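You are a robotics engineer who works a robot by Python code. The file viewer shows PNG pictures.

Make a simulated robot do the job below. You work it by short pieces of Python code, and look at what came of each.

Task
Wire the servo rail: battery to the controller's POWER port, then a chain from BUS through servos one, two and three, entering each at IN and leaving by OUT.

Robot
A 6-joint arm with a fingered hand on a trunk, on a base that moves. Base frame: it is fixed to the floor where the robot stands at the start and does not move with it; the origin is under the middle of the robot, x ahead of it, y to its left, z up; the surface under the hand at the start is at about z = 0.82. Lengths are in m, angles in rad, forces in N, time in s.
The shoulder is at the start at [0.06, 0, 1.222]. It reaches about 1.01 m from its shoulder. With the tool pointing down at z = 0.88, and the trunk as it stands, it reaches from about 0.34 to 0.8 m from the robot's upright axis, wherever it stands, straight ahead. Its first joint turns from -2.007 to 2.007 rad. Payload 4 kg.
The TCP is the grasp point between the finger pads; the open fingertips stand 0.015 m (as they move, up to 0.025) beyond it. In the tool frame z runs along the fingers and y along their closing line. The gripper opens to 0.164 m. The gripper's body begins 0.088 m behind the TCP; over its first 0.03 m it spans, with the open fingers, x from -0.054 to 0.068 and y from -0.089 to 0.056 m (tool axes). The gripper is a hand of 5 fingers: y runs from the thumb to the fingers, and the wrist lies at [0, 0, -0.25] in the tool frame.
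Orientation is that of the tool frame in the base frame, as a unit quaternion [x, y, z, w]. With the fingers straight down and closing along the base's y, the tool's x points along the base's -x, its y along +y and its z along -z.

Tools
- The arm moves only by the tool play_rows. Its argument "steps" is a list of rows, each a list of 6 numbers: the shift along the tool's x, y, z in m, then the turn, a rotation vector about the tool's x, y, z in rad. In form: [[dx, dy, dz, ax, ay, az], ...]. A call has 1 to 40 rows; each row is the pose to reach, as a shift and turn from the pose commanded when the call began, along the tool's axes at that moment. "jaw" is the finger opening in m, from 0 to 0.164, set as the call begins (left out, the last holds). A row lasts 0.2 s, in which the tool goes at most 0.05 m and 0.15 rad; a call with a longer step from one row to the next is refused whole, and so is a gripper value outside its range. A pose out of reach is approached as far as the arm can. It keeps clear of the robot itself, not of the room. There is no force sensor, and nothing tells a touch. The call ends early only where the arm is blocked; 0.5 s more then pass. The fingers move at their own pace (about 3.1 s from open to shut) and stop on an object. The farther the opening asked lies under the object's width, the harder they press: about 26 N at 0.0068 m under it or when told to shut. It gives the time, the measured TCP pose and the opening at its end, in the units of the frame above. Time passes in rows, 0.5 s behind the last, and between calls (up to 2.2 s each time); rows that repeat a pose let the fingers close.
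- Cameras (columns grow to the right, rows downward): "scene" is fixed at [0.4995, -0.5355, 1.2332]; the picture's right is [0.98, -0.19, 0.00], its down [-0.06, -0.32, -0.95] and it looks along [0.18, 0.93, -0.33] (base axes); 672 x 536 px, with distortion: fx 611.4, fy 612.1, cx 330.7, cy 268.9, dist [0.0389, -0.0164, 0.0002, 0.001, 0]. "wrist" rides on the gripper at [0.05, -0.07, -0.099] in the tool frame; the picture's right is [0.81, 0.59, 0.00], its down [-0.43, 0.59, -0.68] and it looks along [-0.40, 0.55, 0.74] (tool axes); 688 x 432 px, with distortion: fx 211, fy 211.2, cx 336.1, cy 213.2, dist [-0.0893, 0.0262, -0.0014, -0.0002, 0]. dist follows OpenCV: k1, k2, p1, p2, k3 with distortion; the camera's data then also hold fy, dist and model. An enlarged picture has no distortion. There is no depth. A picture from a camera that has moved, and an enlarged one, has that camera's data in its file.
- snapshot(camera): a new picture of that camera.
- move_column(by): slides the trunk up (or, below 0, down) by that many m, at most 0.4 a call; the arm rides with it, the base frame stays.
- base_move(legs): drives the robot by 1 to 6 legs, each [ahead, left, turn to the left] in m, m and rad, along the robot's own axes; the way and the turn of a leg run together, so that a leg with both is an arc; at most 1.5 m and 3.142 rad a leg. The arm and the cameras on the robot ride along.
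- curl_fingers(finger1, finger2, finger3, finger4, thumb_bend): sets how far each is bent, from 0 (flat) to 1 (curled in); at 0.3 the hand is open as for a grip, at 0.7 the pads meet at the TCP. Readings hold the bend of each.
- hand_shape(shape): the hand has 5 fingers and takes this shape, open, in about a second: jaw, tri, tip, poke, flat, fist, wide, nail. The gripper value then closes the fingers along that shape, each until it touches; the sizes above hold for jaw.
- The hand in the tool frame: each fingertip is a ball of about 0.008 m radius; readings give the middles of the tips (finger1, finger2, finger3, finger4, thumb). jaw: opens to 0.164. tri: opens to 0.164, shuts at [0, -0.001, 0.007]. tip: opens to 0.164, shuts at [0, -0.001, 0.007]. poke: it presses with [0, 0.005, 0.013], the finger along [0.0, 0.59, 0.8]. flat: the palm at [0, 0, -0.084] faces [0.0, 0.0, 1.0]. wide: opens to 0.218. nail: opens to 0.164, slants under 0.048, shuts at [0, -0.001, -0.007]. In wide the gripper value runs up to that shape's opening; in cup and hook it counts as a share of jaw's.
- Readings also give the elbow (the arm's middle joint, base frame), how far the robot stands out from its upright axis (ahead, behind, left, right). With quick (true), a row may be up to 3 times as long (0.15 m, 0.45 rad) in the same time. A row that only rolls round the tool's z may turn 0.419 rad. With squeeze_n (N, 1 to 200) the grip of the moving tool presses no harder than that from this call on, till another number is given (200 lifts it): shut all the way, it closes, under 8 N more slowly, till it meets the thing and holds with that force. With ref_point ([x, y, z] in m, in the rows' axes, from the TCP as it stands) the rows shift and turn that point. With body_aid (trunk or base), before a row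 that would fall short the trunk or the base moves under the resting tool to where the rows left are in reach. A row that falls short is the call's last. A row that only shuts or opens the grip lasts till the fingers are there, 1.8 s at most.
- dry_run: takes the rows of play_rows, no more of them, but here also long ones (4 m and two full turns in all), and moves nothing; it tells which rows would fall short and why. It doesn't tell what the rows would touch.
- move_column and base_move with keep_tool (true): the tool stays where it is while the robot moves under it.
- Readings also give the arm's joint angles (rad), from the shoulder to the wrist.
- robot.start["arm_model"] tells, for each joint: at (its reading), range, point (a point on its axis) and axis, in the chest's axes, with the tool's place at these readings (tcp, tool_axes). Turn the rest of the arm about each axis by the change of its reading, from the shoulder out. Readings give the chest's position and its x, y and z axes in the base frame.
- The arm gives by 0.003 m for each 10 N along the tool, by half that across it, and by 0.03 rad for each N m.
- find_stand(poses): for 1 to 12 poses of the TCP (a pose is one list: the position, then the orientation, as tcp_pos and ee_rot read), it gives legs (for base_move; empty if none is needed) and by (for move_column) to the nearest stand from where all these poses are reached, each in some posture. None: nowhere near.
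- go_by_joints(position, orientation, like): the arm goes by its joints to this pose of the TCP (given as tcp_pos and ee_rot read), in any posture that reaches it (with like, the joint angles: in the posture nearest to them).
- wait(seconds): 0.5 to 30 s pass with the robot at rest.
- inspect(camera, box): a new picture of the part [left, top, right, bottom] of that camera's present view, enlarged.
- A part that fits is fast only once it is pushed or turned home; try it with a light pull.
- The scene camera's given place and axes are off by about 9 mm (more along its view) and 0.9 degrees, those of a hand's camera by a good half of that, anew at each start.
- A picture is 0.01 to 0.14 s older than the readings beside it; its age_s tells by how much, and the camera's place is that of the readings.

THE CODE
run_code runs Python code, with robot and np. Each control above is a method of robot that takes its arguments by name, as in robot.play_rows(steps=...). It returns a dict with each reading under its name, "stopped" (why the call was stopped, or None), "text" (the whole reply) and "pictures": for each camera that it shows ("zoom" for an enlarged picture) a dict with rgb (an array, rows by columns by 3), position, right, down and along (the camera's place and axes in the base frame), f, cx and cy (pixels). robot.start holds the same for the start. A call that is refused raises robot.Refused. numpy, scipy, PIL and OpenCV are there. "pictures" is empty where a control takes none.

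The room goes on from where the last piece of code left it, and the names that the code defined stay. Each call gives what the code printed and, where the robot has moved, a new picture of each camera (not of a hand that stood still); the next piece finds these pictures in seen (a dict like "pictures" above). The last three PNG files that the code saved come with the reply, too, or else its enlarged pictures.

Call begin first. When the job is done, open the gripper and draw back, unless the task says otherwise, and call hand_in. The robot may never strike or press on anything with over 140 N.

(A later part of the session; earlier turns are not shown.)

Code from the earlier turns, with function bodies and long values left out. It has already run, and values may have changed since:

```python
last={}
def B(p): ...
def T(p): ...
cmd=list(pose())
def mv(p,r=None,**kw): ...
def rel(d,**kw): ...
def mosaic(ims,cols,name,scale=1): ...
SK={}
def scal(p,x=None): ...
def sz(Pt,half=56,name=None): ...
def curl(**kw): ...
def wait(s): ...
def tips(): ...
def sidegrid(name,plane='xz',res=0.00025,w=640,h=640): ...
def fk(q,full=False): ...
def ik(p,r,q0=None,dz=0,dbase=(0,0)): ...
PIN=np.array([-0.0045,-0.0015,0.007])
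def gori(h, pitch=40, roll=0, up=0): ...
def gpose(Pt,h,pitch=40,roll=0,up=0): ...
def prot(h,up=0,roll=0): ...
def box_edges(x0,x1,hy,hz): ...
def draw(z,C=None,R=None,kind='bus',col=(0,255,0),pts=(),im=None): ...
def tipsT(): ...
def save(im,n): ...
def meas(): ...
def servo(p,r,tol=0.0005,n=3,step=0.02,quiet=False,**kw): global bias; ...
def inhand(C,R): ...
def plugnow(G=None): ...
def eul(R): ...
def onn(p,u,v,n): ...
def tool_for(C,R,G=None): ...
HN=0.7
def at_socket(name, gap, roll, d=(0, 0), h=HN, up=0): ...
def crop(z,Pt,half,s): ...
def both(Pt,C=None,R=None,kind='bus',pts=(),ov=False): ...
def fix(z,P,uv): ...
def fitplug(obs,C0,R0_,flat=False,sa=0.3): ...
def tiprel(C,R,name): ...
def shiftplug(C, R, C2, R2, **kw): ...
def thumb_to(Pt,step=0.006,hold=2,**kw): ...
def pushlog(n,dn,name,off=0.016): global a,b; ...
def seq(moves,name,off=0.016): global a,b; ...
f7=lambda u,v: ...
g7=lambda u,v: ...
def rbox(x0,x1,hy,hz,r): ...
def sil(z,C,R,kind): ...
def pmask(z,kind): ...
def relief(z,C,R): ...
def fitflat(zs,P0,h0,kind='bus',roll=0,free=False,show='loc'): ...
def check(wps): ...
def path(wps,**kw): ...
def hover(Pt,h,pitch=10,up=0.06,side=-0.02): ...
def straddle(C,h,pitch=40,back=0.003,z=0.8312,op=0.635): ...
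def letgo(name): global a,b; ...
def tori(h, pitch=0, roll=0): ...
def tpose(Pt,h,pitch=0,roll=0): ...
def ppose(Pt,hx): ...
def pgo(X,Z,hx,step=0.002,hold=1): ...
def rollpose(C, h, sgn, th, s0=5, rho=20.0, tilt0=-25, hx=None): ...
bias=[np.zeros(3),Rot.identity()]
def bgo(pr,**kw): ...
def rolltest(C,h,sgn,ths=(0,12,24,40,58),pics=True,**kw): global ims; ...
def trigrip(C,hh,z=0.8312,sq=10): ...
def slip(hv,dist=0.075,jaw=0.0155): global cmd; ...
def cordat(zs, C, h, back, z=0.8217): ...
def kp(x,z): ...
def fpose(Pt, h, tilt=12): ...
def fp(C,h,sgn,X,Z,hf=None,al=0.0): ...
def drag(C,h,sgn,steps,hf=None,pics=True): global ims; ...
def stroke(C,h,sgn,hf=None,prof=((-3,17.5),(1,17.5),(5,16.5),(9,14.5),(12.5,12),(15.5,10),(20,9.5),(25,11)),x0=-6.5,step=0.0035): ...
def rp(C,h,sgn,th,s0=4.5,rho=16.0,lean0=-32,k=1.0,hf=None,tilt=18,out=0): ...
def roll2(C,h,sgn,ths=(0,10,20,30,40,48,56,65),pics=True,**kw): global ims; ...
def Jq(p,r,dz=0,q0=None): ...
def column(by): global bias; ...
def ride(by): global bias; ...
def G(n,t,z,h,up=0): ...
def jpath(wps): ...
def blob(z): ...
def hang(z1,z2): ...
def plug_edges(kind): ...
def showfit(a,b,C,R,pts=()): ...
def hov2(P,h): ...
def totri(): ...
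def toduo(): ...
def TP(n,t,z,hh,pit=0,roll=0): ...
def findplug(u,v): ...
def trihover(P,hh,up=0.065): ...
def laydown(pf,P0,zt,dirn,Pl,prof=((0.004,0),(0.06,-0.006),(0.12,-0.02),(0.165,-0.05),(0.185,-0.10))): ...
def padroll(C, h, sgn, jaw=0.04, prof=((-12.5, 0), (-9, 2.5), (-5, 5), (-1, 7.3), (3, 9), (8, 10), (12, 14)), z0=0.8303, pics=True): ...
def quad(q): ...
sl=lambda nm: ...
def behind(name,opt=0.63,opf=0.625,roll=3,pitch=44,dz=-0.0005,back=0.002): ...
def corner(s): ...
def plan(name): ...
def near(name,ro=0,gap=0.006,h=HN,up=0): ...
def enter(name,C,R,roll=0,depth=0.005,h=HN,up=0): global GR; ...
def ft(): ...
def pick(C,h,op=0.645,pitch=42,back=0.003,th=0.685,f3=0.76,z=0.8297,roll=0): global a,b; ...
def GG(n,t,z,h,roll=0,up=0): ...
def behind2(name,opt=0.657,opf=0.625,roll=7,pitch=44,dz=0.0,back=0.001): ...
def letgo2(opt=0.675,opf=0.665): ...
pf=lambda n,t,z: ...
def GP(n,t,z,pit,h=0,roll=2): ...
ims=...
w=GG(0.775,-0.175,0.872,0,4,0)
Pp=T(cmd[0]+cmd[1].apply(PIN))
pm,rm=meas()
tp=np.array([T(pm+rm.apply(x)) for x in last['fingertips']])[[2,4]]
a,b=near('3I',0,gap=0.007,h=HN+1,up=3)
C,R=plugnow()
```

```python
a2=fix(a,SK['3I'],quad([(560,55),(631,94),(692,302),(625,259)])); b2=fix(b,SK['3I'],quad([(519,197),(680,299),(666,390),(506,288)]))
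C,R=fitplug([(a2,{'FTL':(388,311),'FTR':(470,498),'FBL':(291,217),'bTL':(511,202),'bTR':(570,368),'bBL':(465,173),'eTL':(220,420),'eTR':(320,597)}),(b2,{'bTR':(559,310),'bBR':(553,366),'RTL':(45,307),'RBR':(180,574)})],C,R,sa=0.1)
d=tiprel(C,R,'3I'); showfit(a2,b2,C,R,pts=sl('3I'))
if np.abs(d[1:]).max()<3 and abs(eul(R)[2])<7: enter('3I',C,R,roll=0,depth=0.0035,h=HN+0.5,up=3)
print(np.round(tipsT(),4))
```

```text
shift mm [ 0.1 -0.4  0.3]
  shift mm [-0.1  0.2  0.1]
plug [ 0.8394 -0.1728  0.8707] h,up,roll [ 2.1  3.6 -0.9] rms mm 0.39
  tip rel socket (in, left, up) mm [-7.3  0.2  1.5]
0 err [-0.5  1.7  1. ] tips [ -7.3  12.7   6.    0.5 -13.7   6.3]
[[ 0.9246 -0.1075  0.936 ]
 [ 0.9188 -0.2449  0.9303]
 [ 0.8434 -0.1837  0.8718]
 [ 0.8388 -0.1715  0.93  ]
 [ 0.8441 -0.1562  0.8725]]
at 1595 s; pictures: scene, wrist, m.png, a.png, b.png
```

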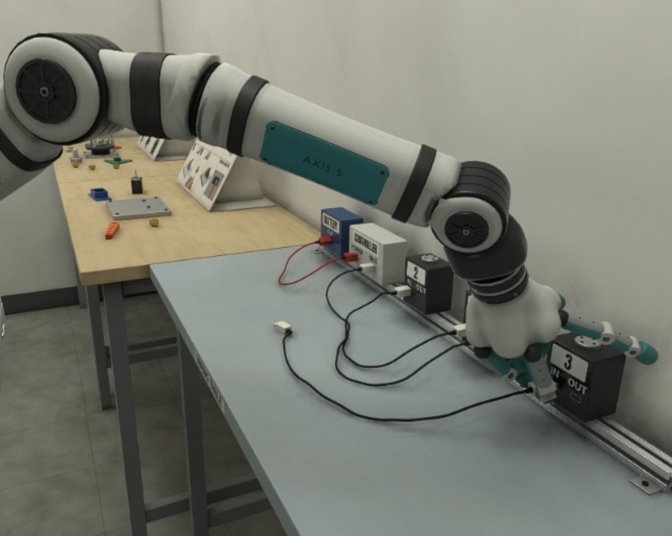

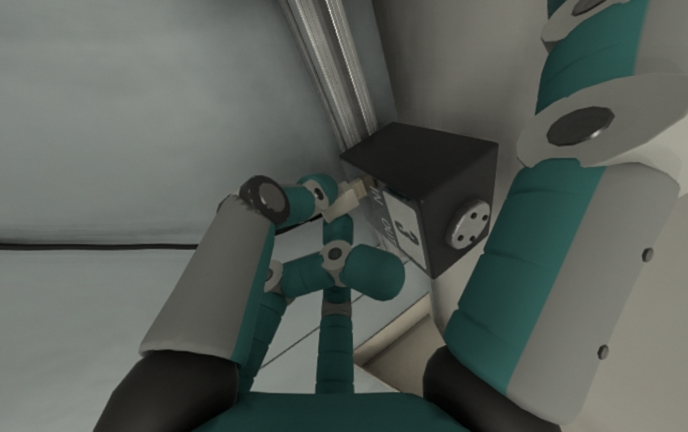

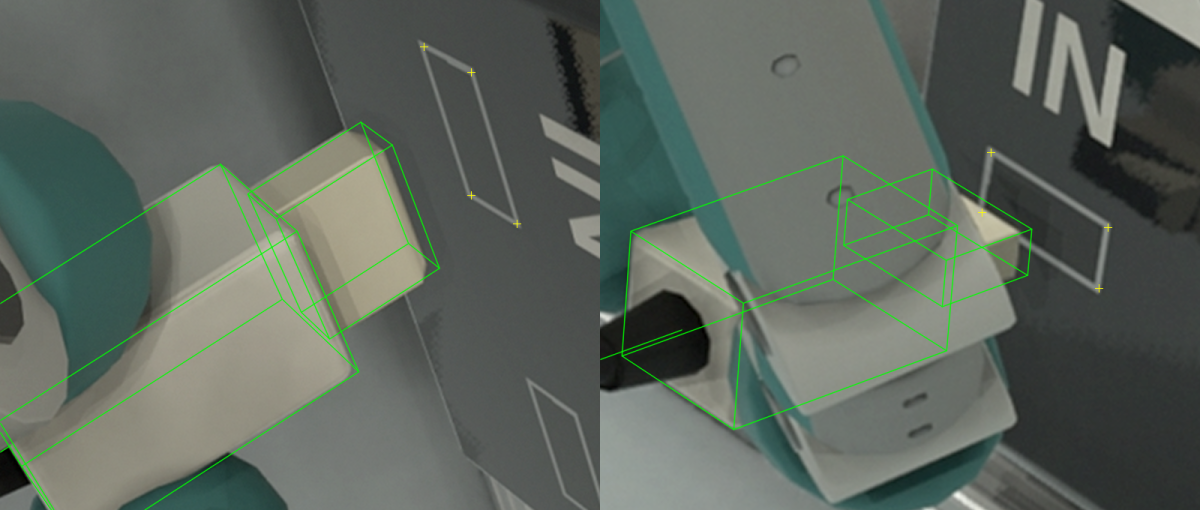

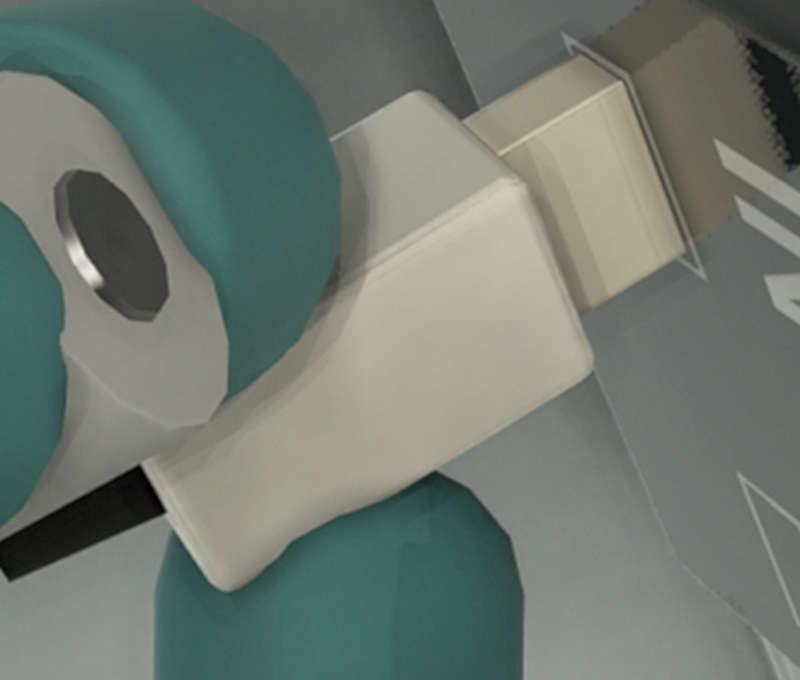

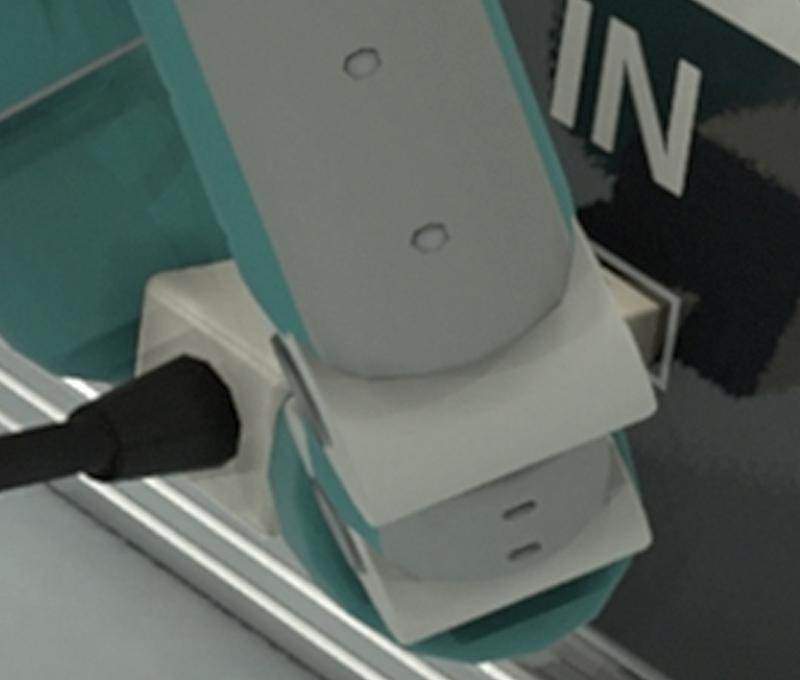

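```python
seq([(2.5,-0.8,-0.3),(1.5,-0.3,0)],'3I'); print(np.round(tipsT(),4),last['bend'])
```

```text
0 err [-1.   1.4  0.5] tips [ -6.5  11.4   5.7   0.5 -13.7   6.3]
1 err [-2.1  0.3  1.1] tips [ -8.   10.9   6.4   0.5 -13.7   6.3]
[[ 0.9264 -0.111   0.9358]
 [ 0.9203 -0.2483  0.9304]
 [ 0.844  -0.1855  0.8712]
 [ 0.8404 -0.1747  0.9302]
 [ 0.8455 -0.1596  0.8727]] [0.06, 0.03, 0.68, 1.0, 0.67]
at 1597 s; pictures: scene, wrist, m.png
```

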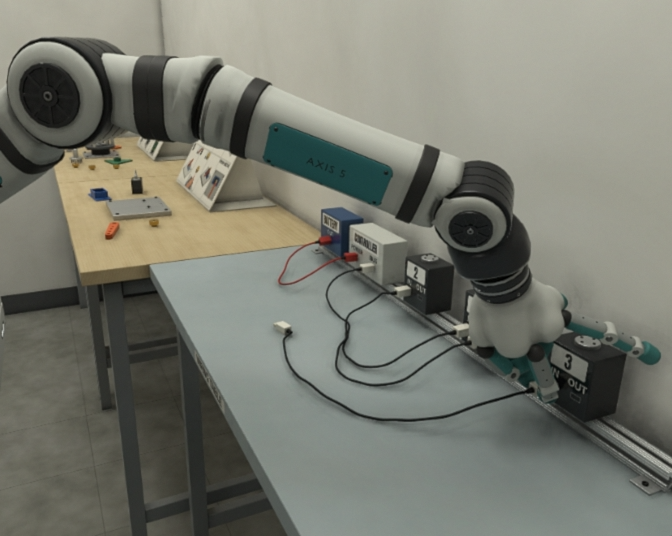

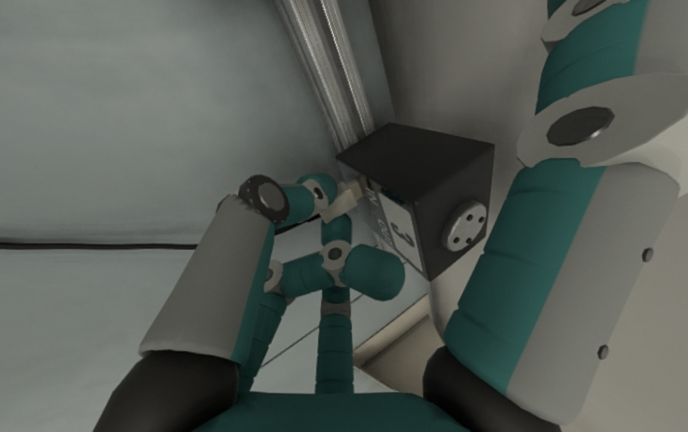

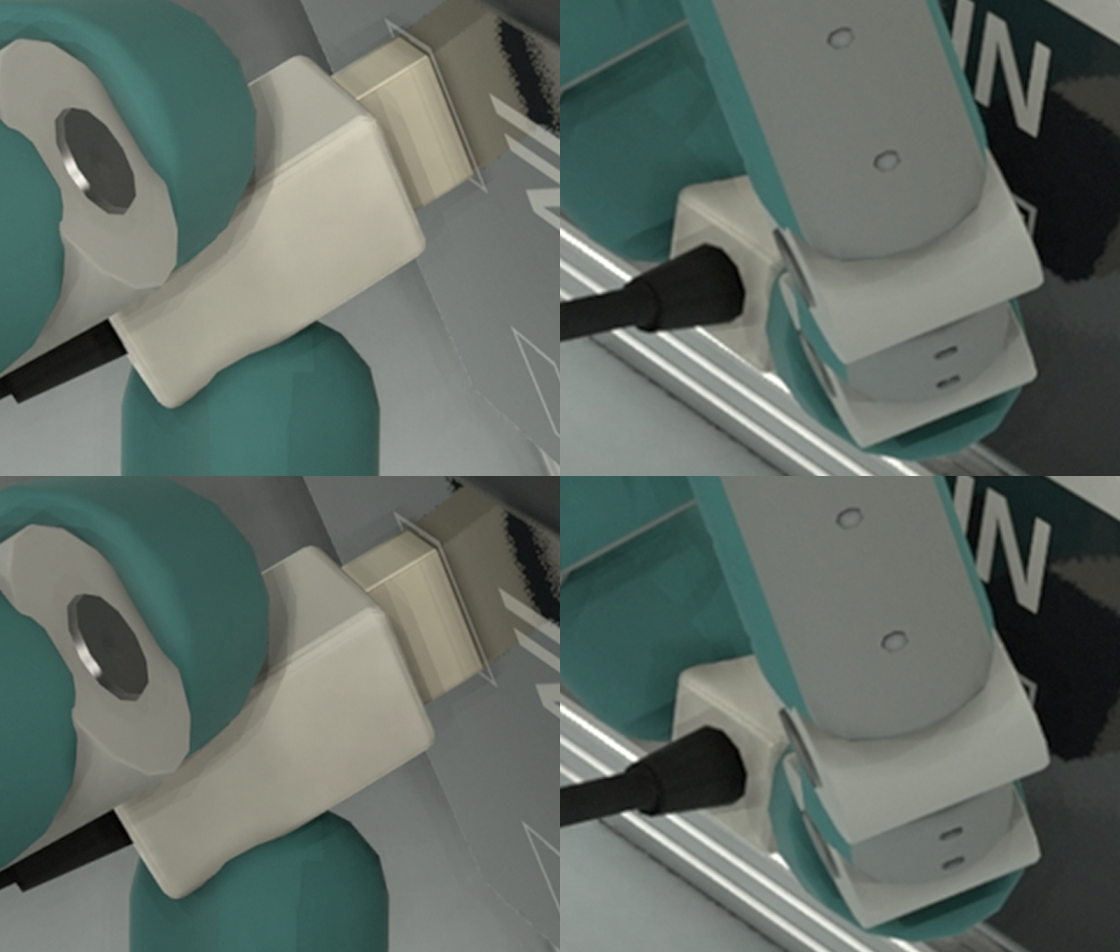

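```python
seq([(1.2,0,0.3)],'3I'); im0=[a['rgb'],b['rgb']]
a,b=behind2('3I',opt=0.65,opf=0.635,roll=3,back=0.002); print(ft()); mosaic(im0,2,'m',0.6)
```

```text
0 err [-1.   0.4  0.1] tips [ -8.7   9.6   5.8  -0.2 -13.6   7.8]
[-12.5  19.    6.3  -0.3 -19.2   7.2]
  pinch at [ 0.8279 -0.1726  0.87  ] err mm [-0.7  0.  -0.5] deg [-0.09  0.21 -0.18] its 2 bias [ 0.9 -0.8 -0.7]
[-12.5  19.    6.3  -0.8 -18.3   6.6]
at 1604 s; pictures: scene, wrist, a.png, b.png, m.png
```

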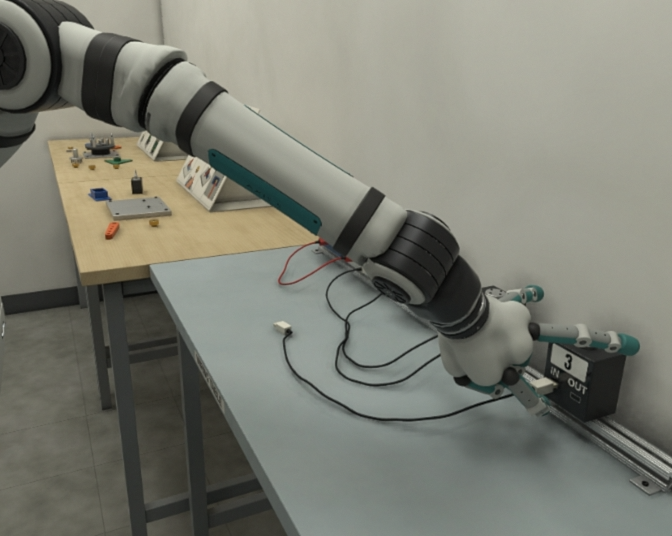

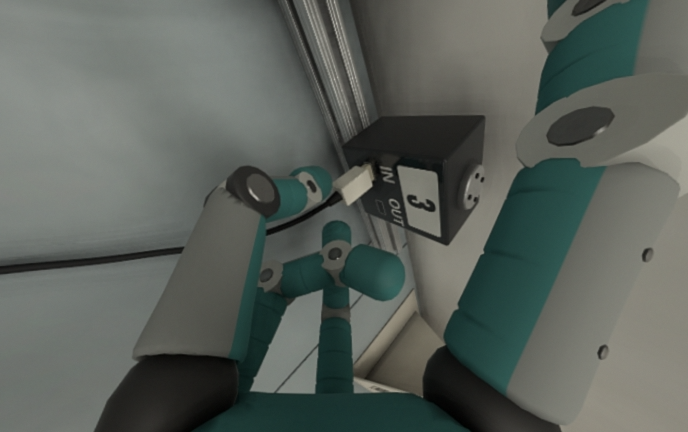

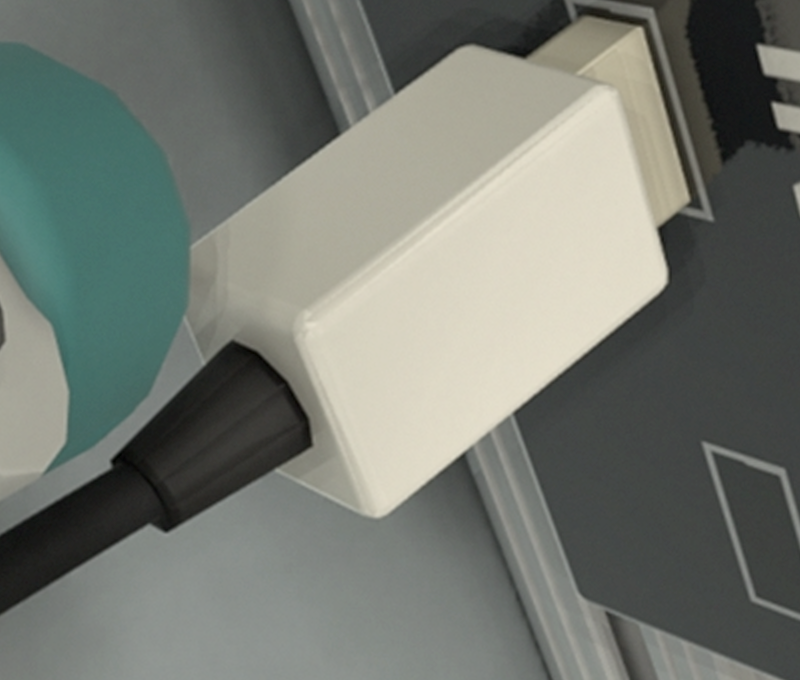

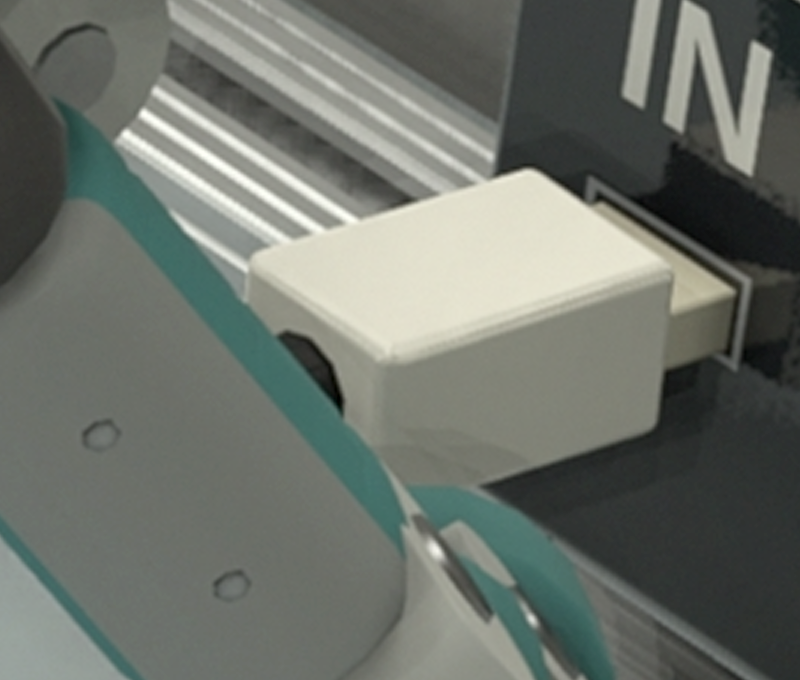

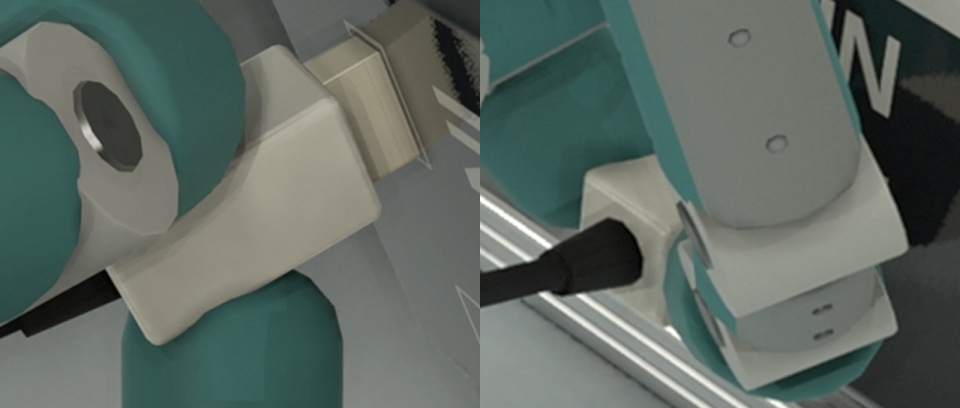

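```python
curl(thumb_bend=0.70,finger3=0.73); print(ft())
seq([(5,0,0.5),(3,0.5,0),(2.5,0,0),(2.5,0,0)],'3I',0.018)
```

```text
[-1.9  4.1  4.1  0.  -9.8  6.4]
0 err [-0.5  0.4 -0.4] tips [ 8.6  1.6 -2.5  0.3 -9.2  5.8]
1 err [-0.4 -0.4 -0.1] tips [-1.5  4.5  3.8 -0.2 -9.4  6.8]
2 err [-0.3 -0.6  0.5] tips [-1.5  4.5  3.8 -0.2 -9.4  6.8]
3 err [-0.3 -0.4  0.6] tips [-1.5  4.5  3.8 -0.2 -9.4  6.8]
at 1614 s; pictures: scene, wrist, m.png
```

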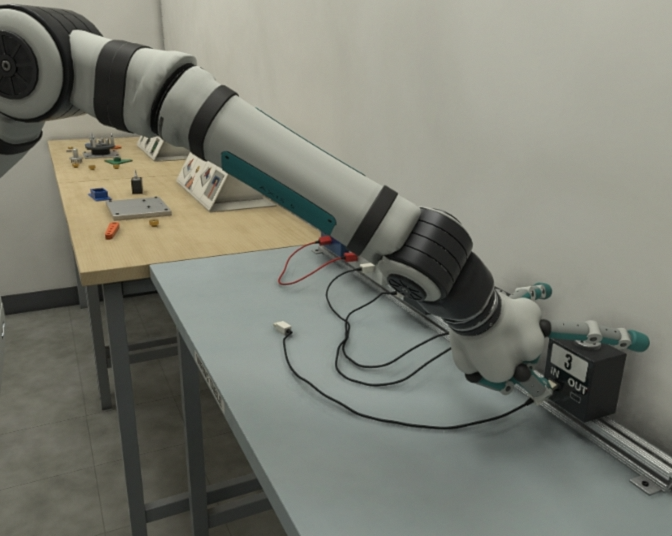

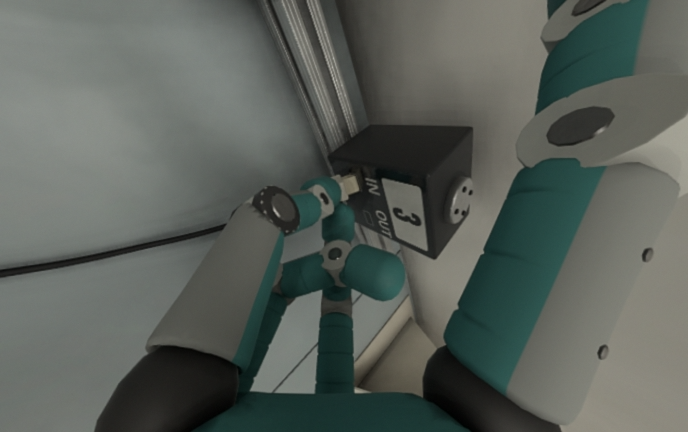

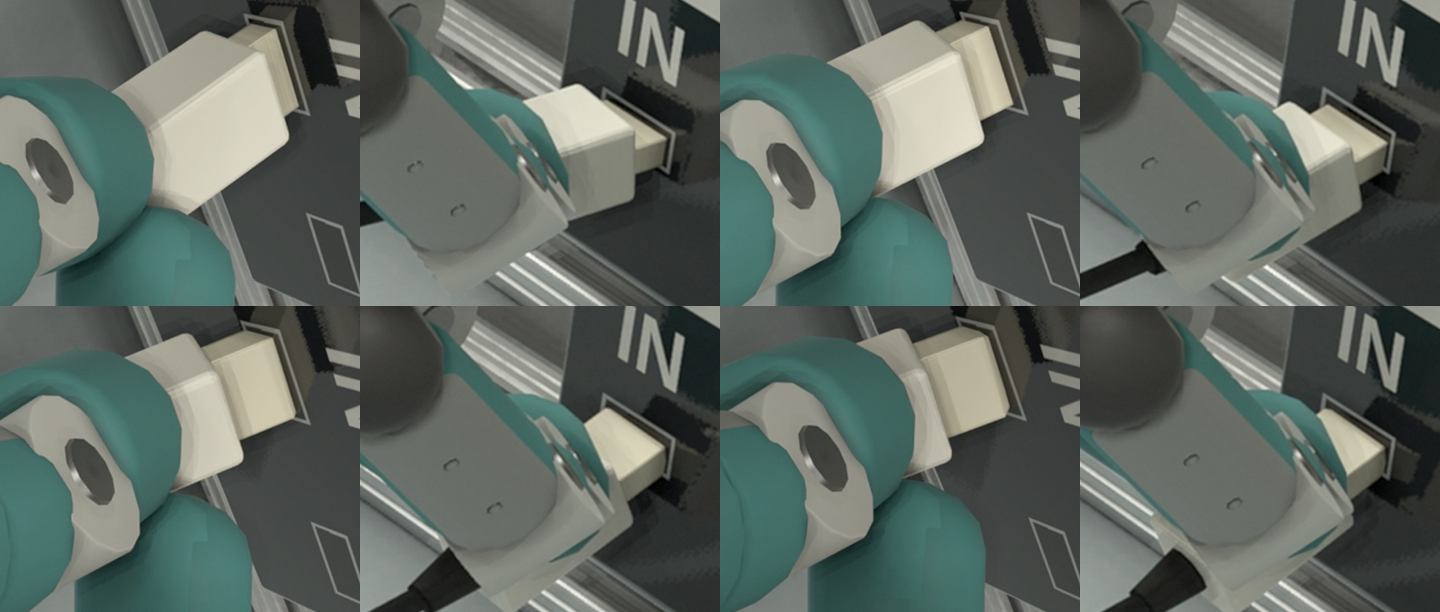

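```python
a,b=both(SK['3I']-[0.018,0,0.006])
print(np.round(tipsT(),4)); pm,rm=meas(); print(T(pm+rm.apply(PIN)),last['bend'])
save(sz(SK['3I']-[0.03,0,0.015],55)['rgb'],'z')
```

```text
[[ 0.8996 -0.1076  0.9547]
 [ 0.9016 -0.2451  0.9486]
 [ 0.8416 -0.1776  0.8764]
 [ 0.8211 -0.1752  0.9272]
 [ 0.8413 -0.1637  0.8728]]
[ 0.8412 -0.1723  0.8716] [0.06, 0.03, 0.72, 1.0, 0.7]
at 1614 s; pictures: a.png, b.png, z.png
```

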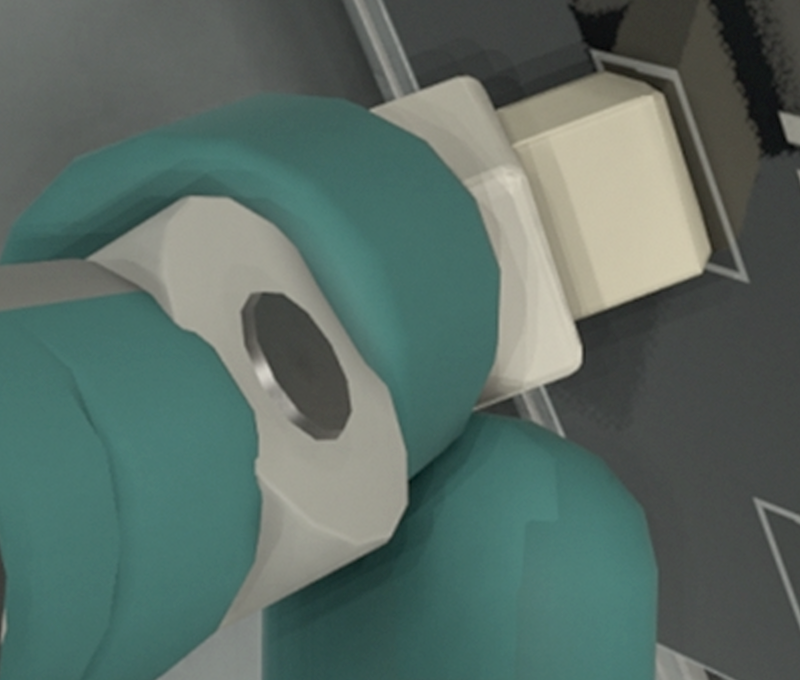

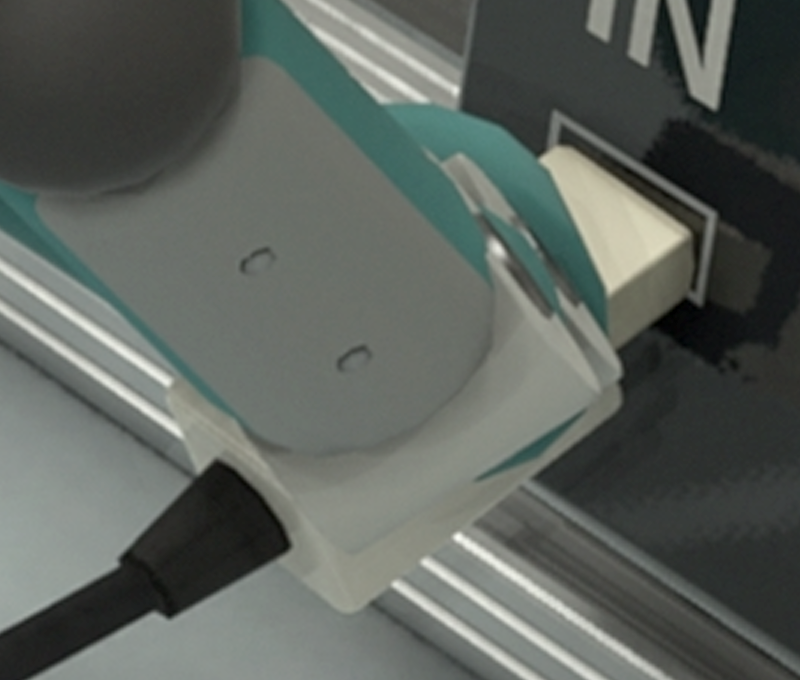

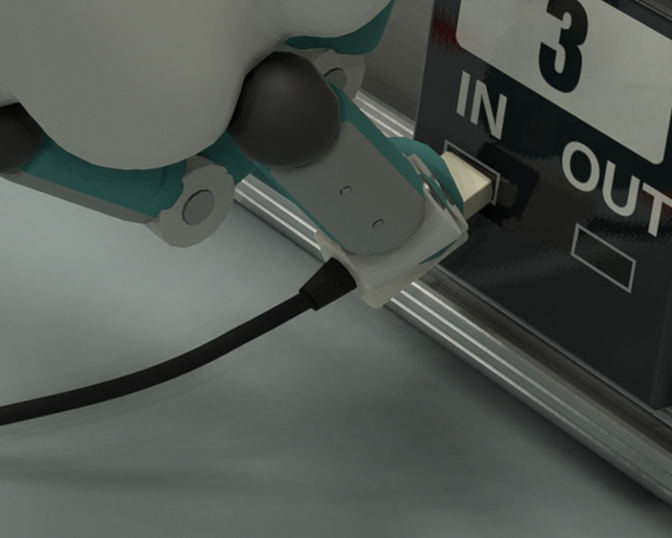

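```python
a2=fix(a,SK['3I'],quad([(591,50),(679,70),(748,281),(660,258)])); b2=fix(b,SK['3I'],quad([(555,111),(716,213),(702,304),(542,202)]))
C,R=fitplug([(a2,{'FTL':(515,167),'FTR':(584,362),'FBL':(470,73),'bTL':(662,93),'bTR':(712,262),'bBL':(612,70)}),(b2,{'RTL':(172,380),'RBR':(345,617),'FBR':(625,405),'bTL':(562,145),'bTR':(692,232),'bBR':(695,280),'rel':(140,590)})],SK['3I']-[0.02,0,0.01],prot(0,27,0),sa=1)
tiprel(C,R,'3I'); print('tips in plug frame',np.round(R.inv().apply(tipsT()[[2,4]]-C)*1000,1))
rel([-0.0015,0,0.004],step=0.001,hold=2,quiet=True); a0,b0=both(SK['3I']-[0.018,0,0.006])
curl(thumb_bend=0.645,finger3=0.635); print(ft())
a,b=both(SK['3I']-[0.018,0,0.006]); mosaic([a0['rgb'],b0['rgb']],2,'m',0.6)
```

```text
shift mm [ 0.2 -0.9  0.8]
  shift mm [-0.1  0.2  0.1]
plug [ 0.8508 -0.1716  0.8602] h,up,roll [-1.7 27.9  0.8] rms mm 0.5
  tip rel socket (in, left, up) mm [ 1.7 -0.1 -0. ]
tips in plug frame [[-0.5 -6.  18.6]
 [-2.8  7.8 15.6]]
[-12.2  16.9   5.7  -0.3 -20.4   6.3]
at 1617 s; pictures: scene, wrist, a.png, b.png, m.png
```

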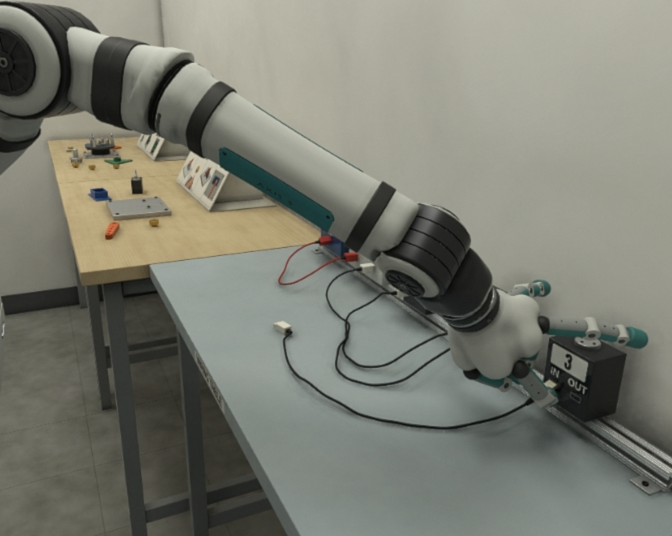

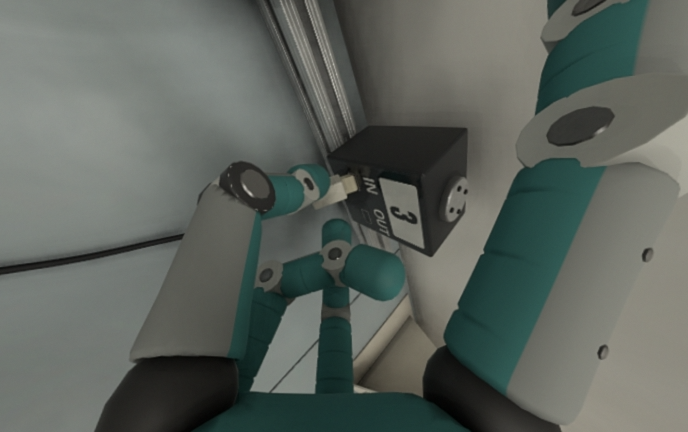

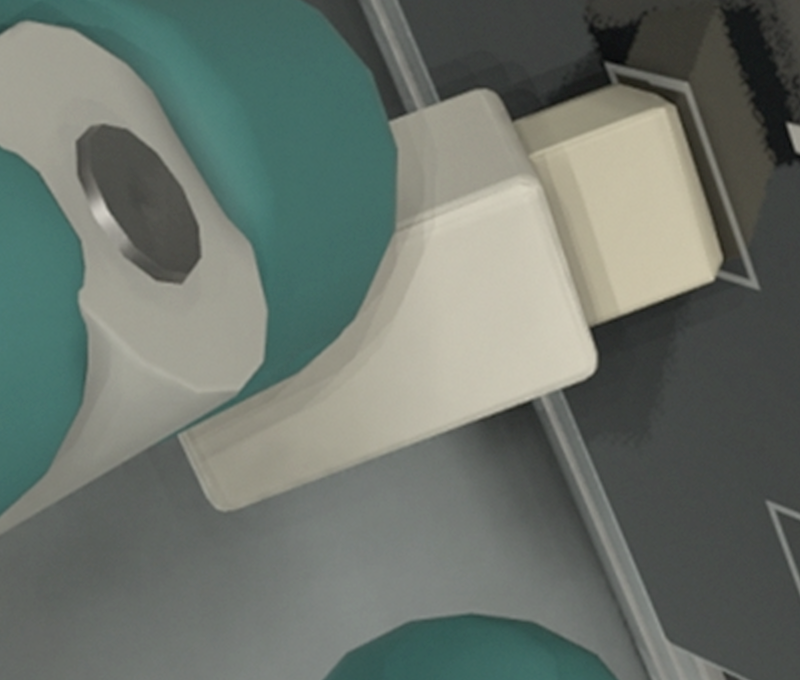

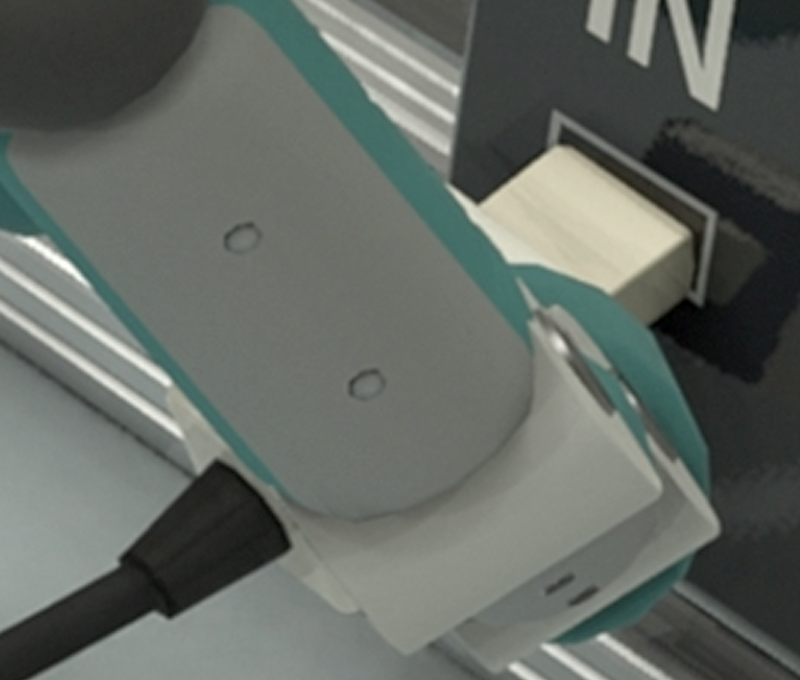

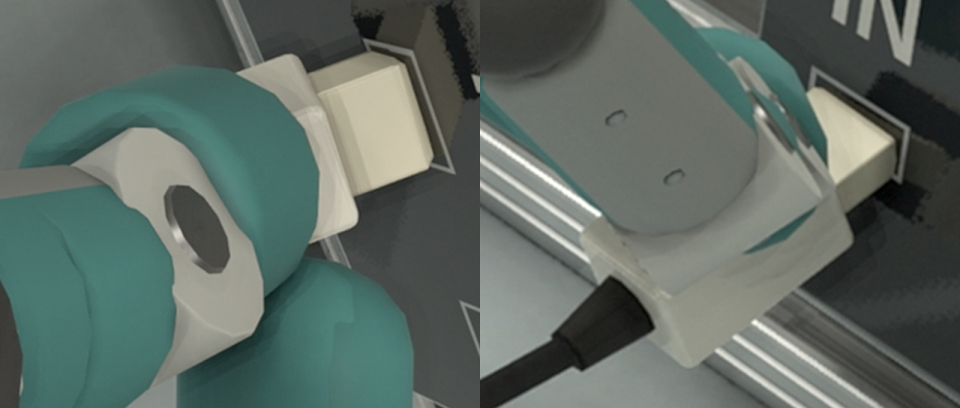

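```python
Cq,Rq=C.copy(),R
Pq=Cq+Rq.apply([-0.0025,0,0.0015])
w0=gpose(Pq+Rq.apply([0,0,0.02]),-1,64,1); w1=gpose(Pq,-1,64,1)
jpath([w0,w1]); check([w0,w1]); print(np.array([T(w1[0]+w1[1].apply(x)) for x in last['fingertips']]))
servo(*w0,step=0.004,n=2,astep=0.06)
servo(*w1,step=0.003,n=3)
print('tips in plug frame',np.round(Rq.inv().apply(tipsT()[[2,4]]-Cq)*1000,1))
a,b=both(SK['3I']-[0.018,0,0.008])
```

```text
[ 0.8344 -0.1716  0.8854] [ 0.67  0.67  1.62  1.81  0.61 -0.92] 0.0 minJ5 0.55
[ 0.8437 -0.1716  0.8677] [ 0.66  0.71  1.59  1.85  0.6  -0.95] 0.0 minJ5 0.6
[[ 0.8779 -0.1056  0.9578]
 [ 0.875  -0.2431  0.9561]
 [ 0.8457 -0.1914  0.8591]
 [ 0.8104 -0.1712  0.9065]
 [ 0.8468 -0.1522  0.8594]]
  pinch at [ 0.8399 -0.1721  0.8778] err mm [ 1.3 -0.5 -0.2] deg [ 0.05  0.09 -0.07] its 2 bias [ 0.1 -0.8 -0.6]
  pinch at [ 0.8483 -0.1713  0.8603] err mm [ 0.4  0.2 -0.1] deg [-0.02  0.13 -0.15] its 2 bias [ 0.5 -0.6 -0.5]
tips in plug frame [[ -4.9 -20.4   0.1]
 [ -4.8  19.2   0.4]]
at 1622 s; pictures: scene, wrist, a.png, b.png
```

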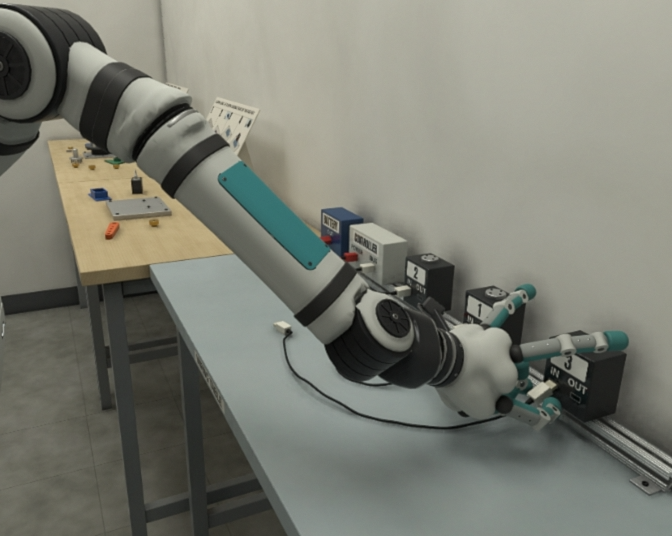

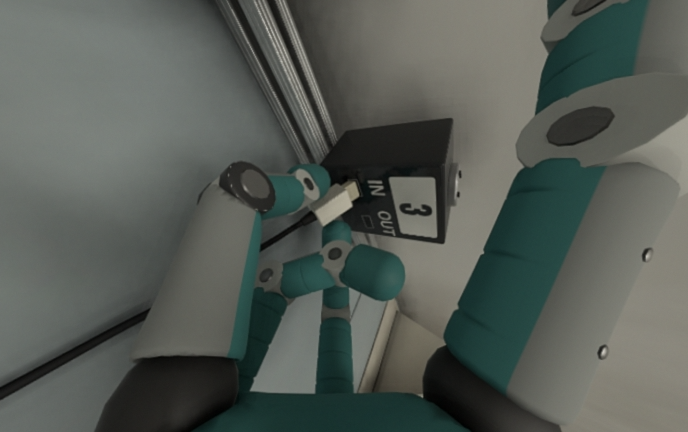

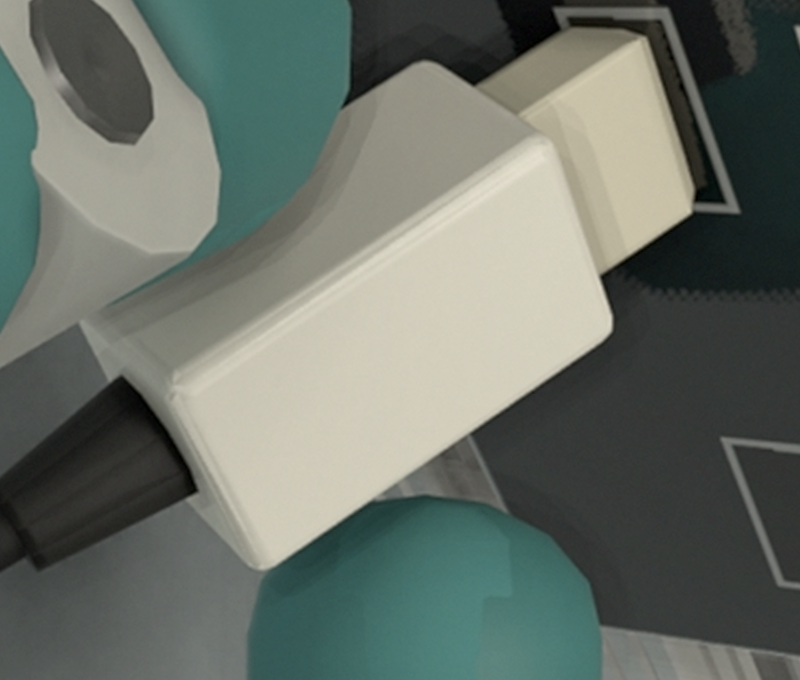

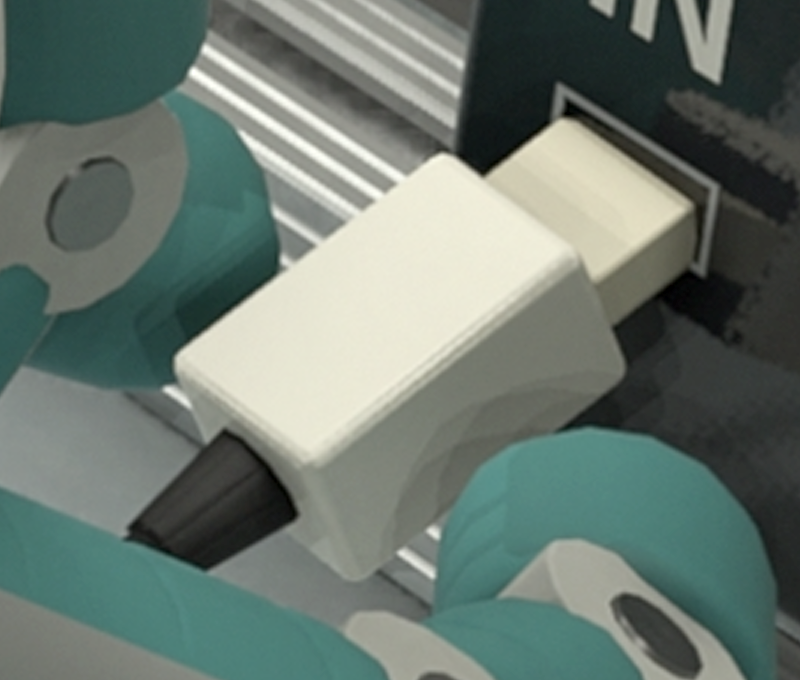

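```python
curl(thumb_bend=0.69,finger3=0.76); print(ft(),last['bend']); a0,b0=both(SK['3I']-[0.018,0,0.008])
assert np.linalg.norm(ft()[:3]-ft()[3:])>22
GR=inhand(Cq,Rq)
mv(cmd[0]+B(Rq.apply([-0.006,0,0])),step=0.002,hold=0,quiet=True)
servo(*tool_for(*at_socket('3I',0.007,0)),step=0.003,n=2,astep=0.05); print(ft())
mosaic([a0['rgb'],b0['rgb']],2,'m',0.6)
a,b=both(SK['3I']-[0.018,0,0]); C,R=plugnow(); print(C,eul(R)); print(np.round(tipsT(),4))
```

```text
[-7.8 13.8  7.2 -0.2 -9.3  5.6] [0.06, 0.03, 0.66, 1.0, 0.68]
  pinch at [ 0.8372 -0.172   0.8707] err mm [ 0.1  0.2 -1.1] deg [-0.01 -0.03  0.31] its 2 bias [ 1.4 -1.3  0.1]
[-8.  16.1  6.8  0.3 -7.8  5. ]
[ 0.8397 -0.1722  0.8695] [ 1.  0. -0.]
[[ 0.9061 -0.1032  0.9422]
 [ 0.9088 -0.2408  0.9422]
 [ 0.8388 -0.1901  0.8716]
 [ 0.8254 -0.1725  0.9286]
 [ 0.8377 -0.1649  0.8736]]
at 1628 s; pictures: scene, wrist, m.png, a.png, b.png
```

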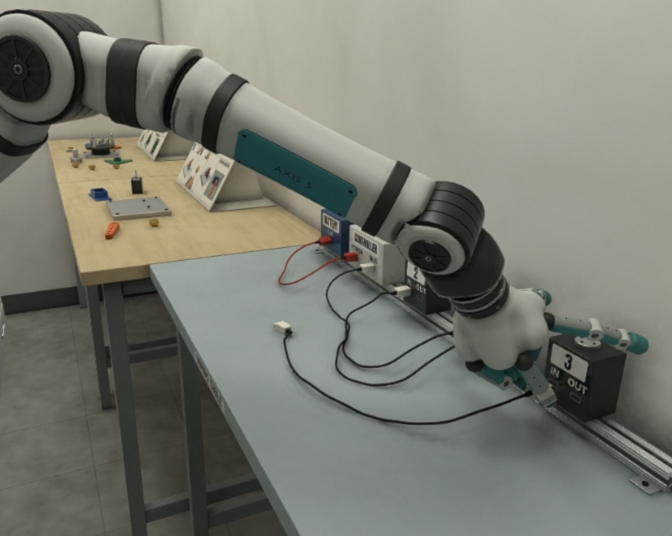

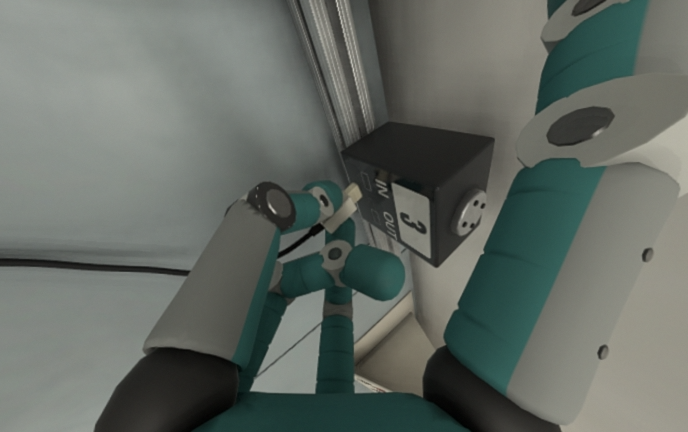

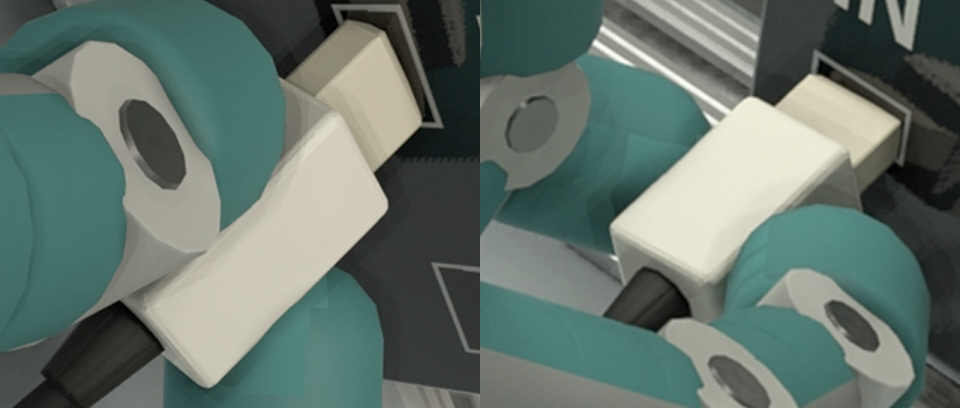

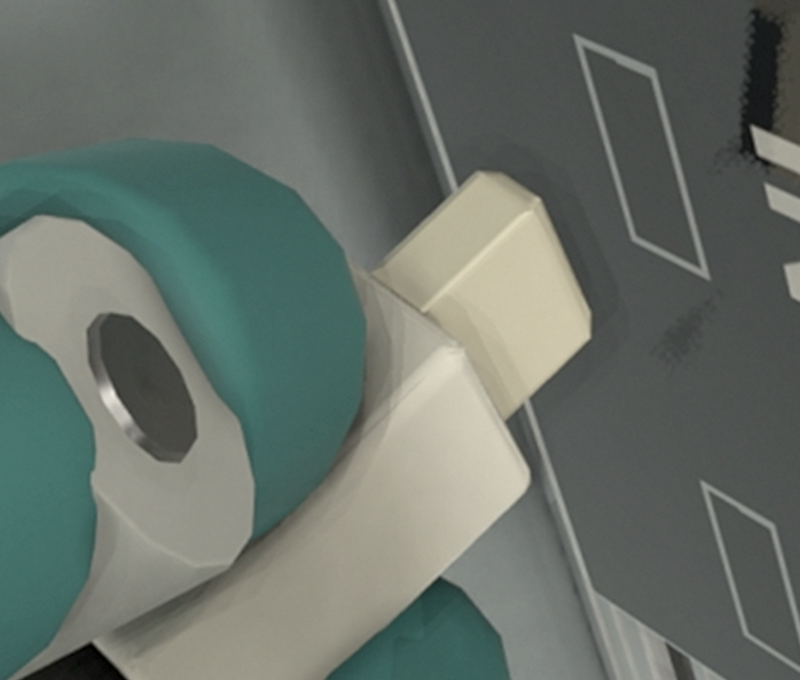

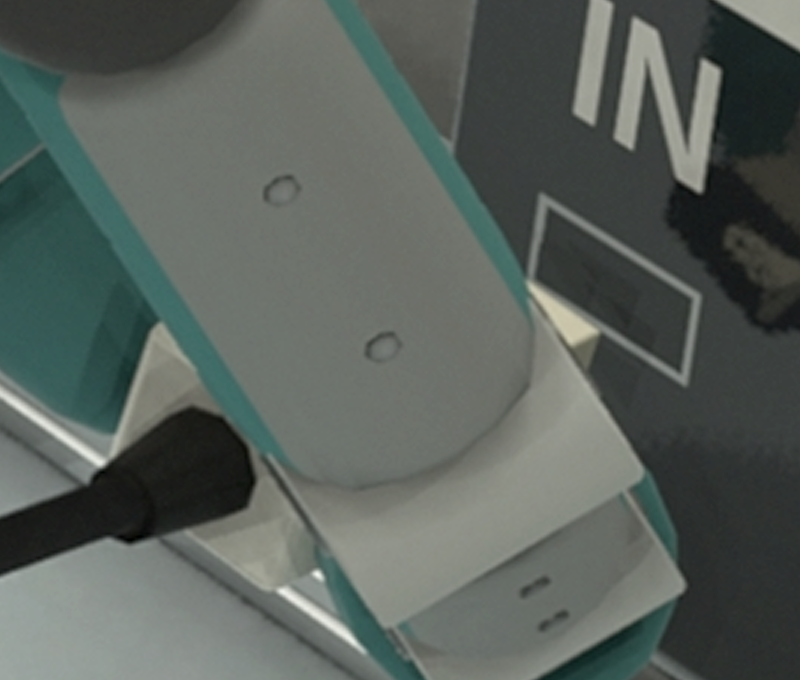

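```python
a2=fix(a,SK['3I'],quad([(574,34),(655,70),(709,279),(634,240)])); b2=fix(b,SK['3I'],quad([(542,194),(701,296),(687,386),(529,283)]))
C,R=fitplug([(a2,{'FTL':(460,345),'FTR':(532,483),'bTL':(540,200),'bTR':(594,331),'bBL':(486,170),'eTL':(360,432),'eTR':(380,633)}),(b2,{'bTR':(599,332),'RTL':(160,321),'RBL':(108,465),'RBR':(272,594),'rel':(112,510)})],C,R,sa=0.5)
d=tiprel(C,R,'3I'); showfit(a2,b2,C,R,pts=sl('3I')); GR=inhand(C,R); plan('3I')
print('tips in plug frame',np.round(R.inv().apply(tipsT()[[2,4]]-C)*1000,1))
```

```text
shift mm [-0.2 -0.3  0.1]
  shift mm [-0.1  0.2  0.1]
plug [ 0.8398 -0.1767  0.8711] h,up,roll [11.  -0.1  8. ] rms mm 0.36
  tip rel socket (in, left, up) mm [-7.2 -0.3  0.6]
[[ 0.9301 -0.1022  0.933 ]
 [ 0.908  -0.2367  0.952 ]
 [ 0.8486 -0.1848  0.8732]
 [ 0.8383 -0.1572  0.9268]
 [ 0.852  -0.1598  0.8715]] ([0.51, 0.68, 1.38, 0.26, 0.44, 0.66], np.float64(0.0))
z [ 0.5843 -0.2019 -0.786 ] cam [ 0.8255 -0.0672  0.9604]
tips in plug frame [[ -3.6 -12.8   2.3]
 [  0.1  12.2   0.7]]
at 1628 s; pictures: m.png
```

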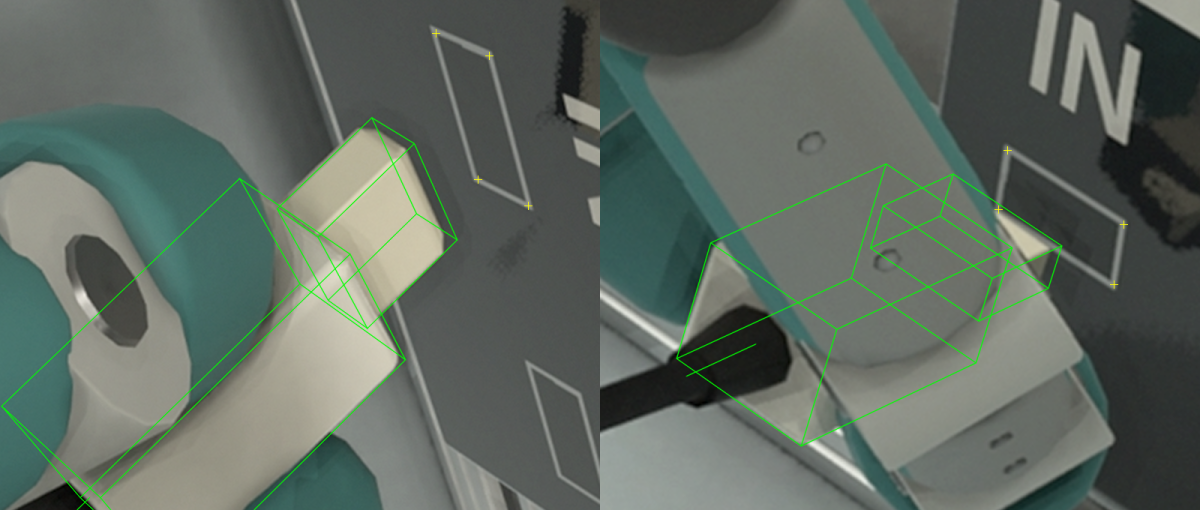

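```python
p,r=tool_for(*at_socket('3I',-0.005,0,h=HN+2,up=2)); print(np.array([T(p+r.apply(x)) for x in last['fingertips']])[:2])
servo(*tool_for(*at_socket('3I',0.006,0,h=HN+2,up=2)),step=0.003,n=2,astep=0.05); print(ft())
a,b=both(SK['3I']-[0.016,0,0]); C,R=plugnow(); print(C,eul(R))
```

```text
[[ 0.9254 -0.1004  0.935 ]
 [ 0.9074 -0.2356  0.9532]]
  pinch at [ 0.838  -0.1676  0.8688] err mm [-0.7  0.7  0.2] deg [-0.09  0.03 -0.05] its 2 bias [ 1.2 -0.8 -0.8]
[-8.  16.2  7.8  0.3 -7.8  5. ]
[ 0.8399 -0.1725  0.87  ] [ 2.7  2.  -0.1]
at 1630 s; pictures: scene, wrist, a.png, b.png
```

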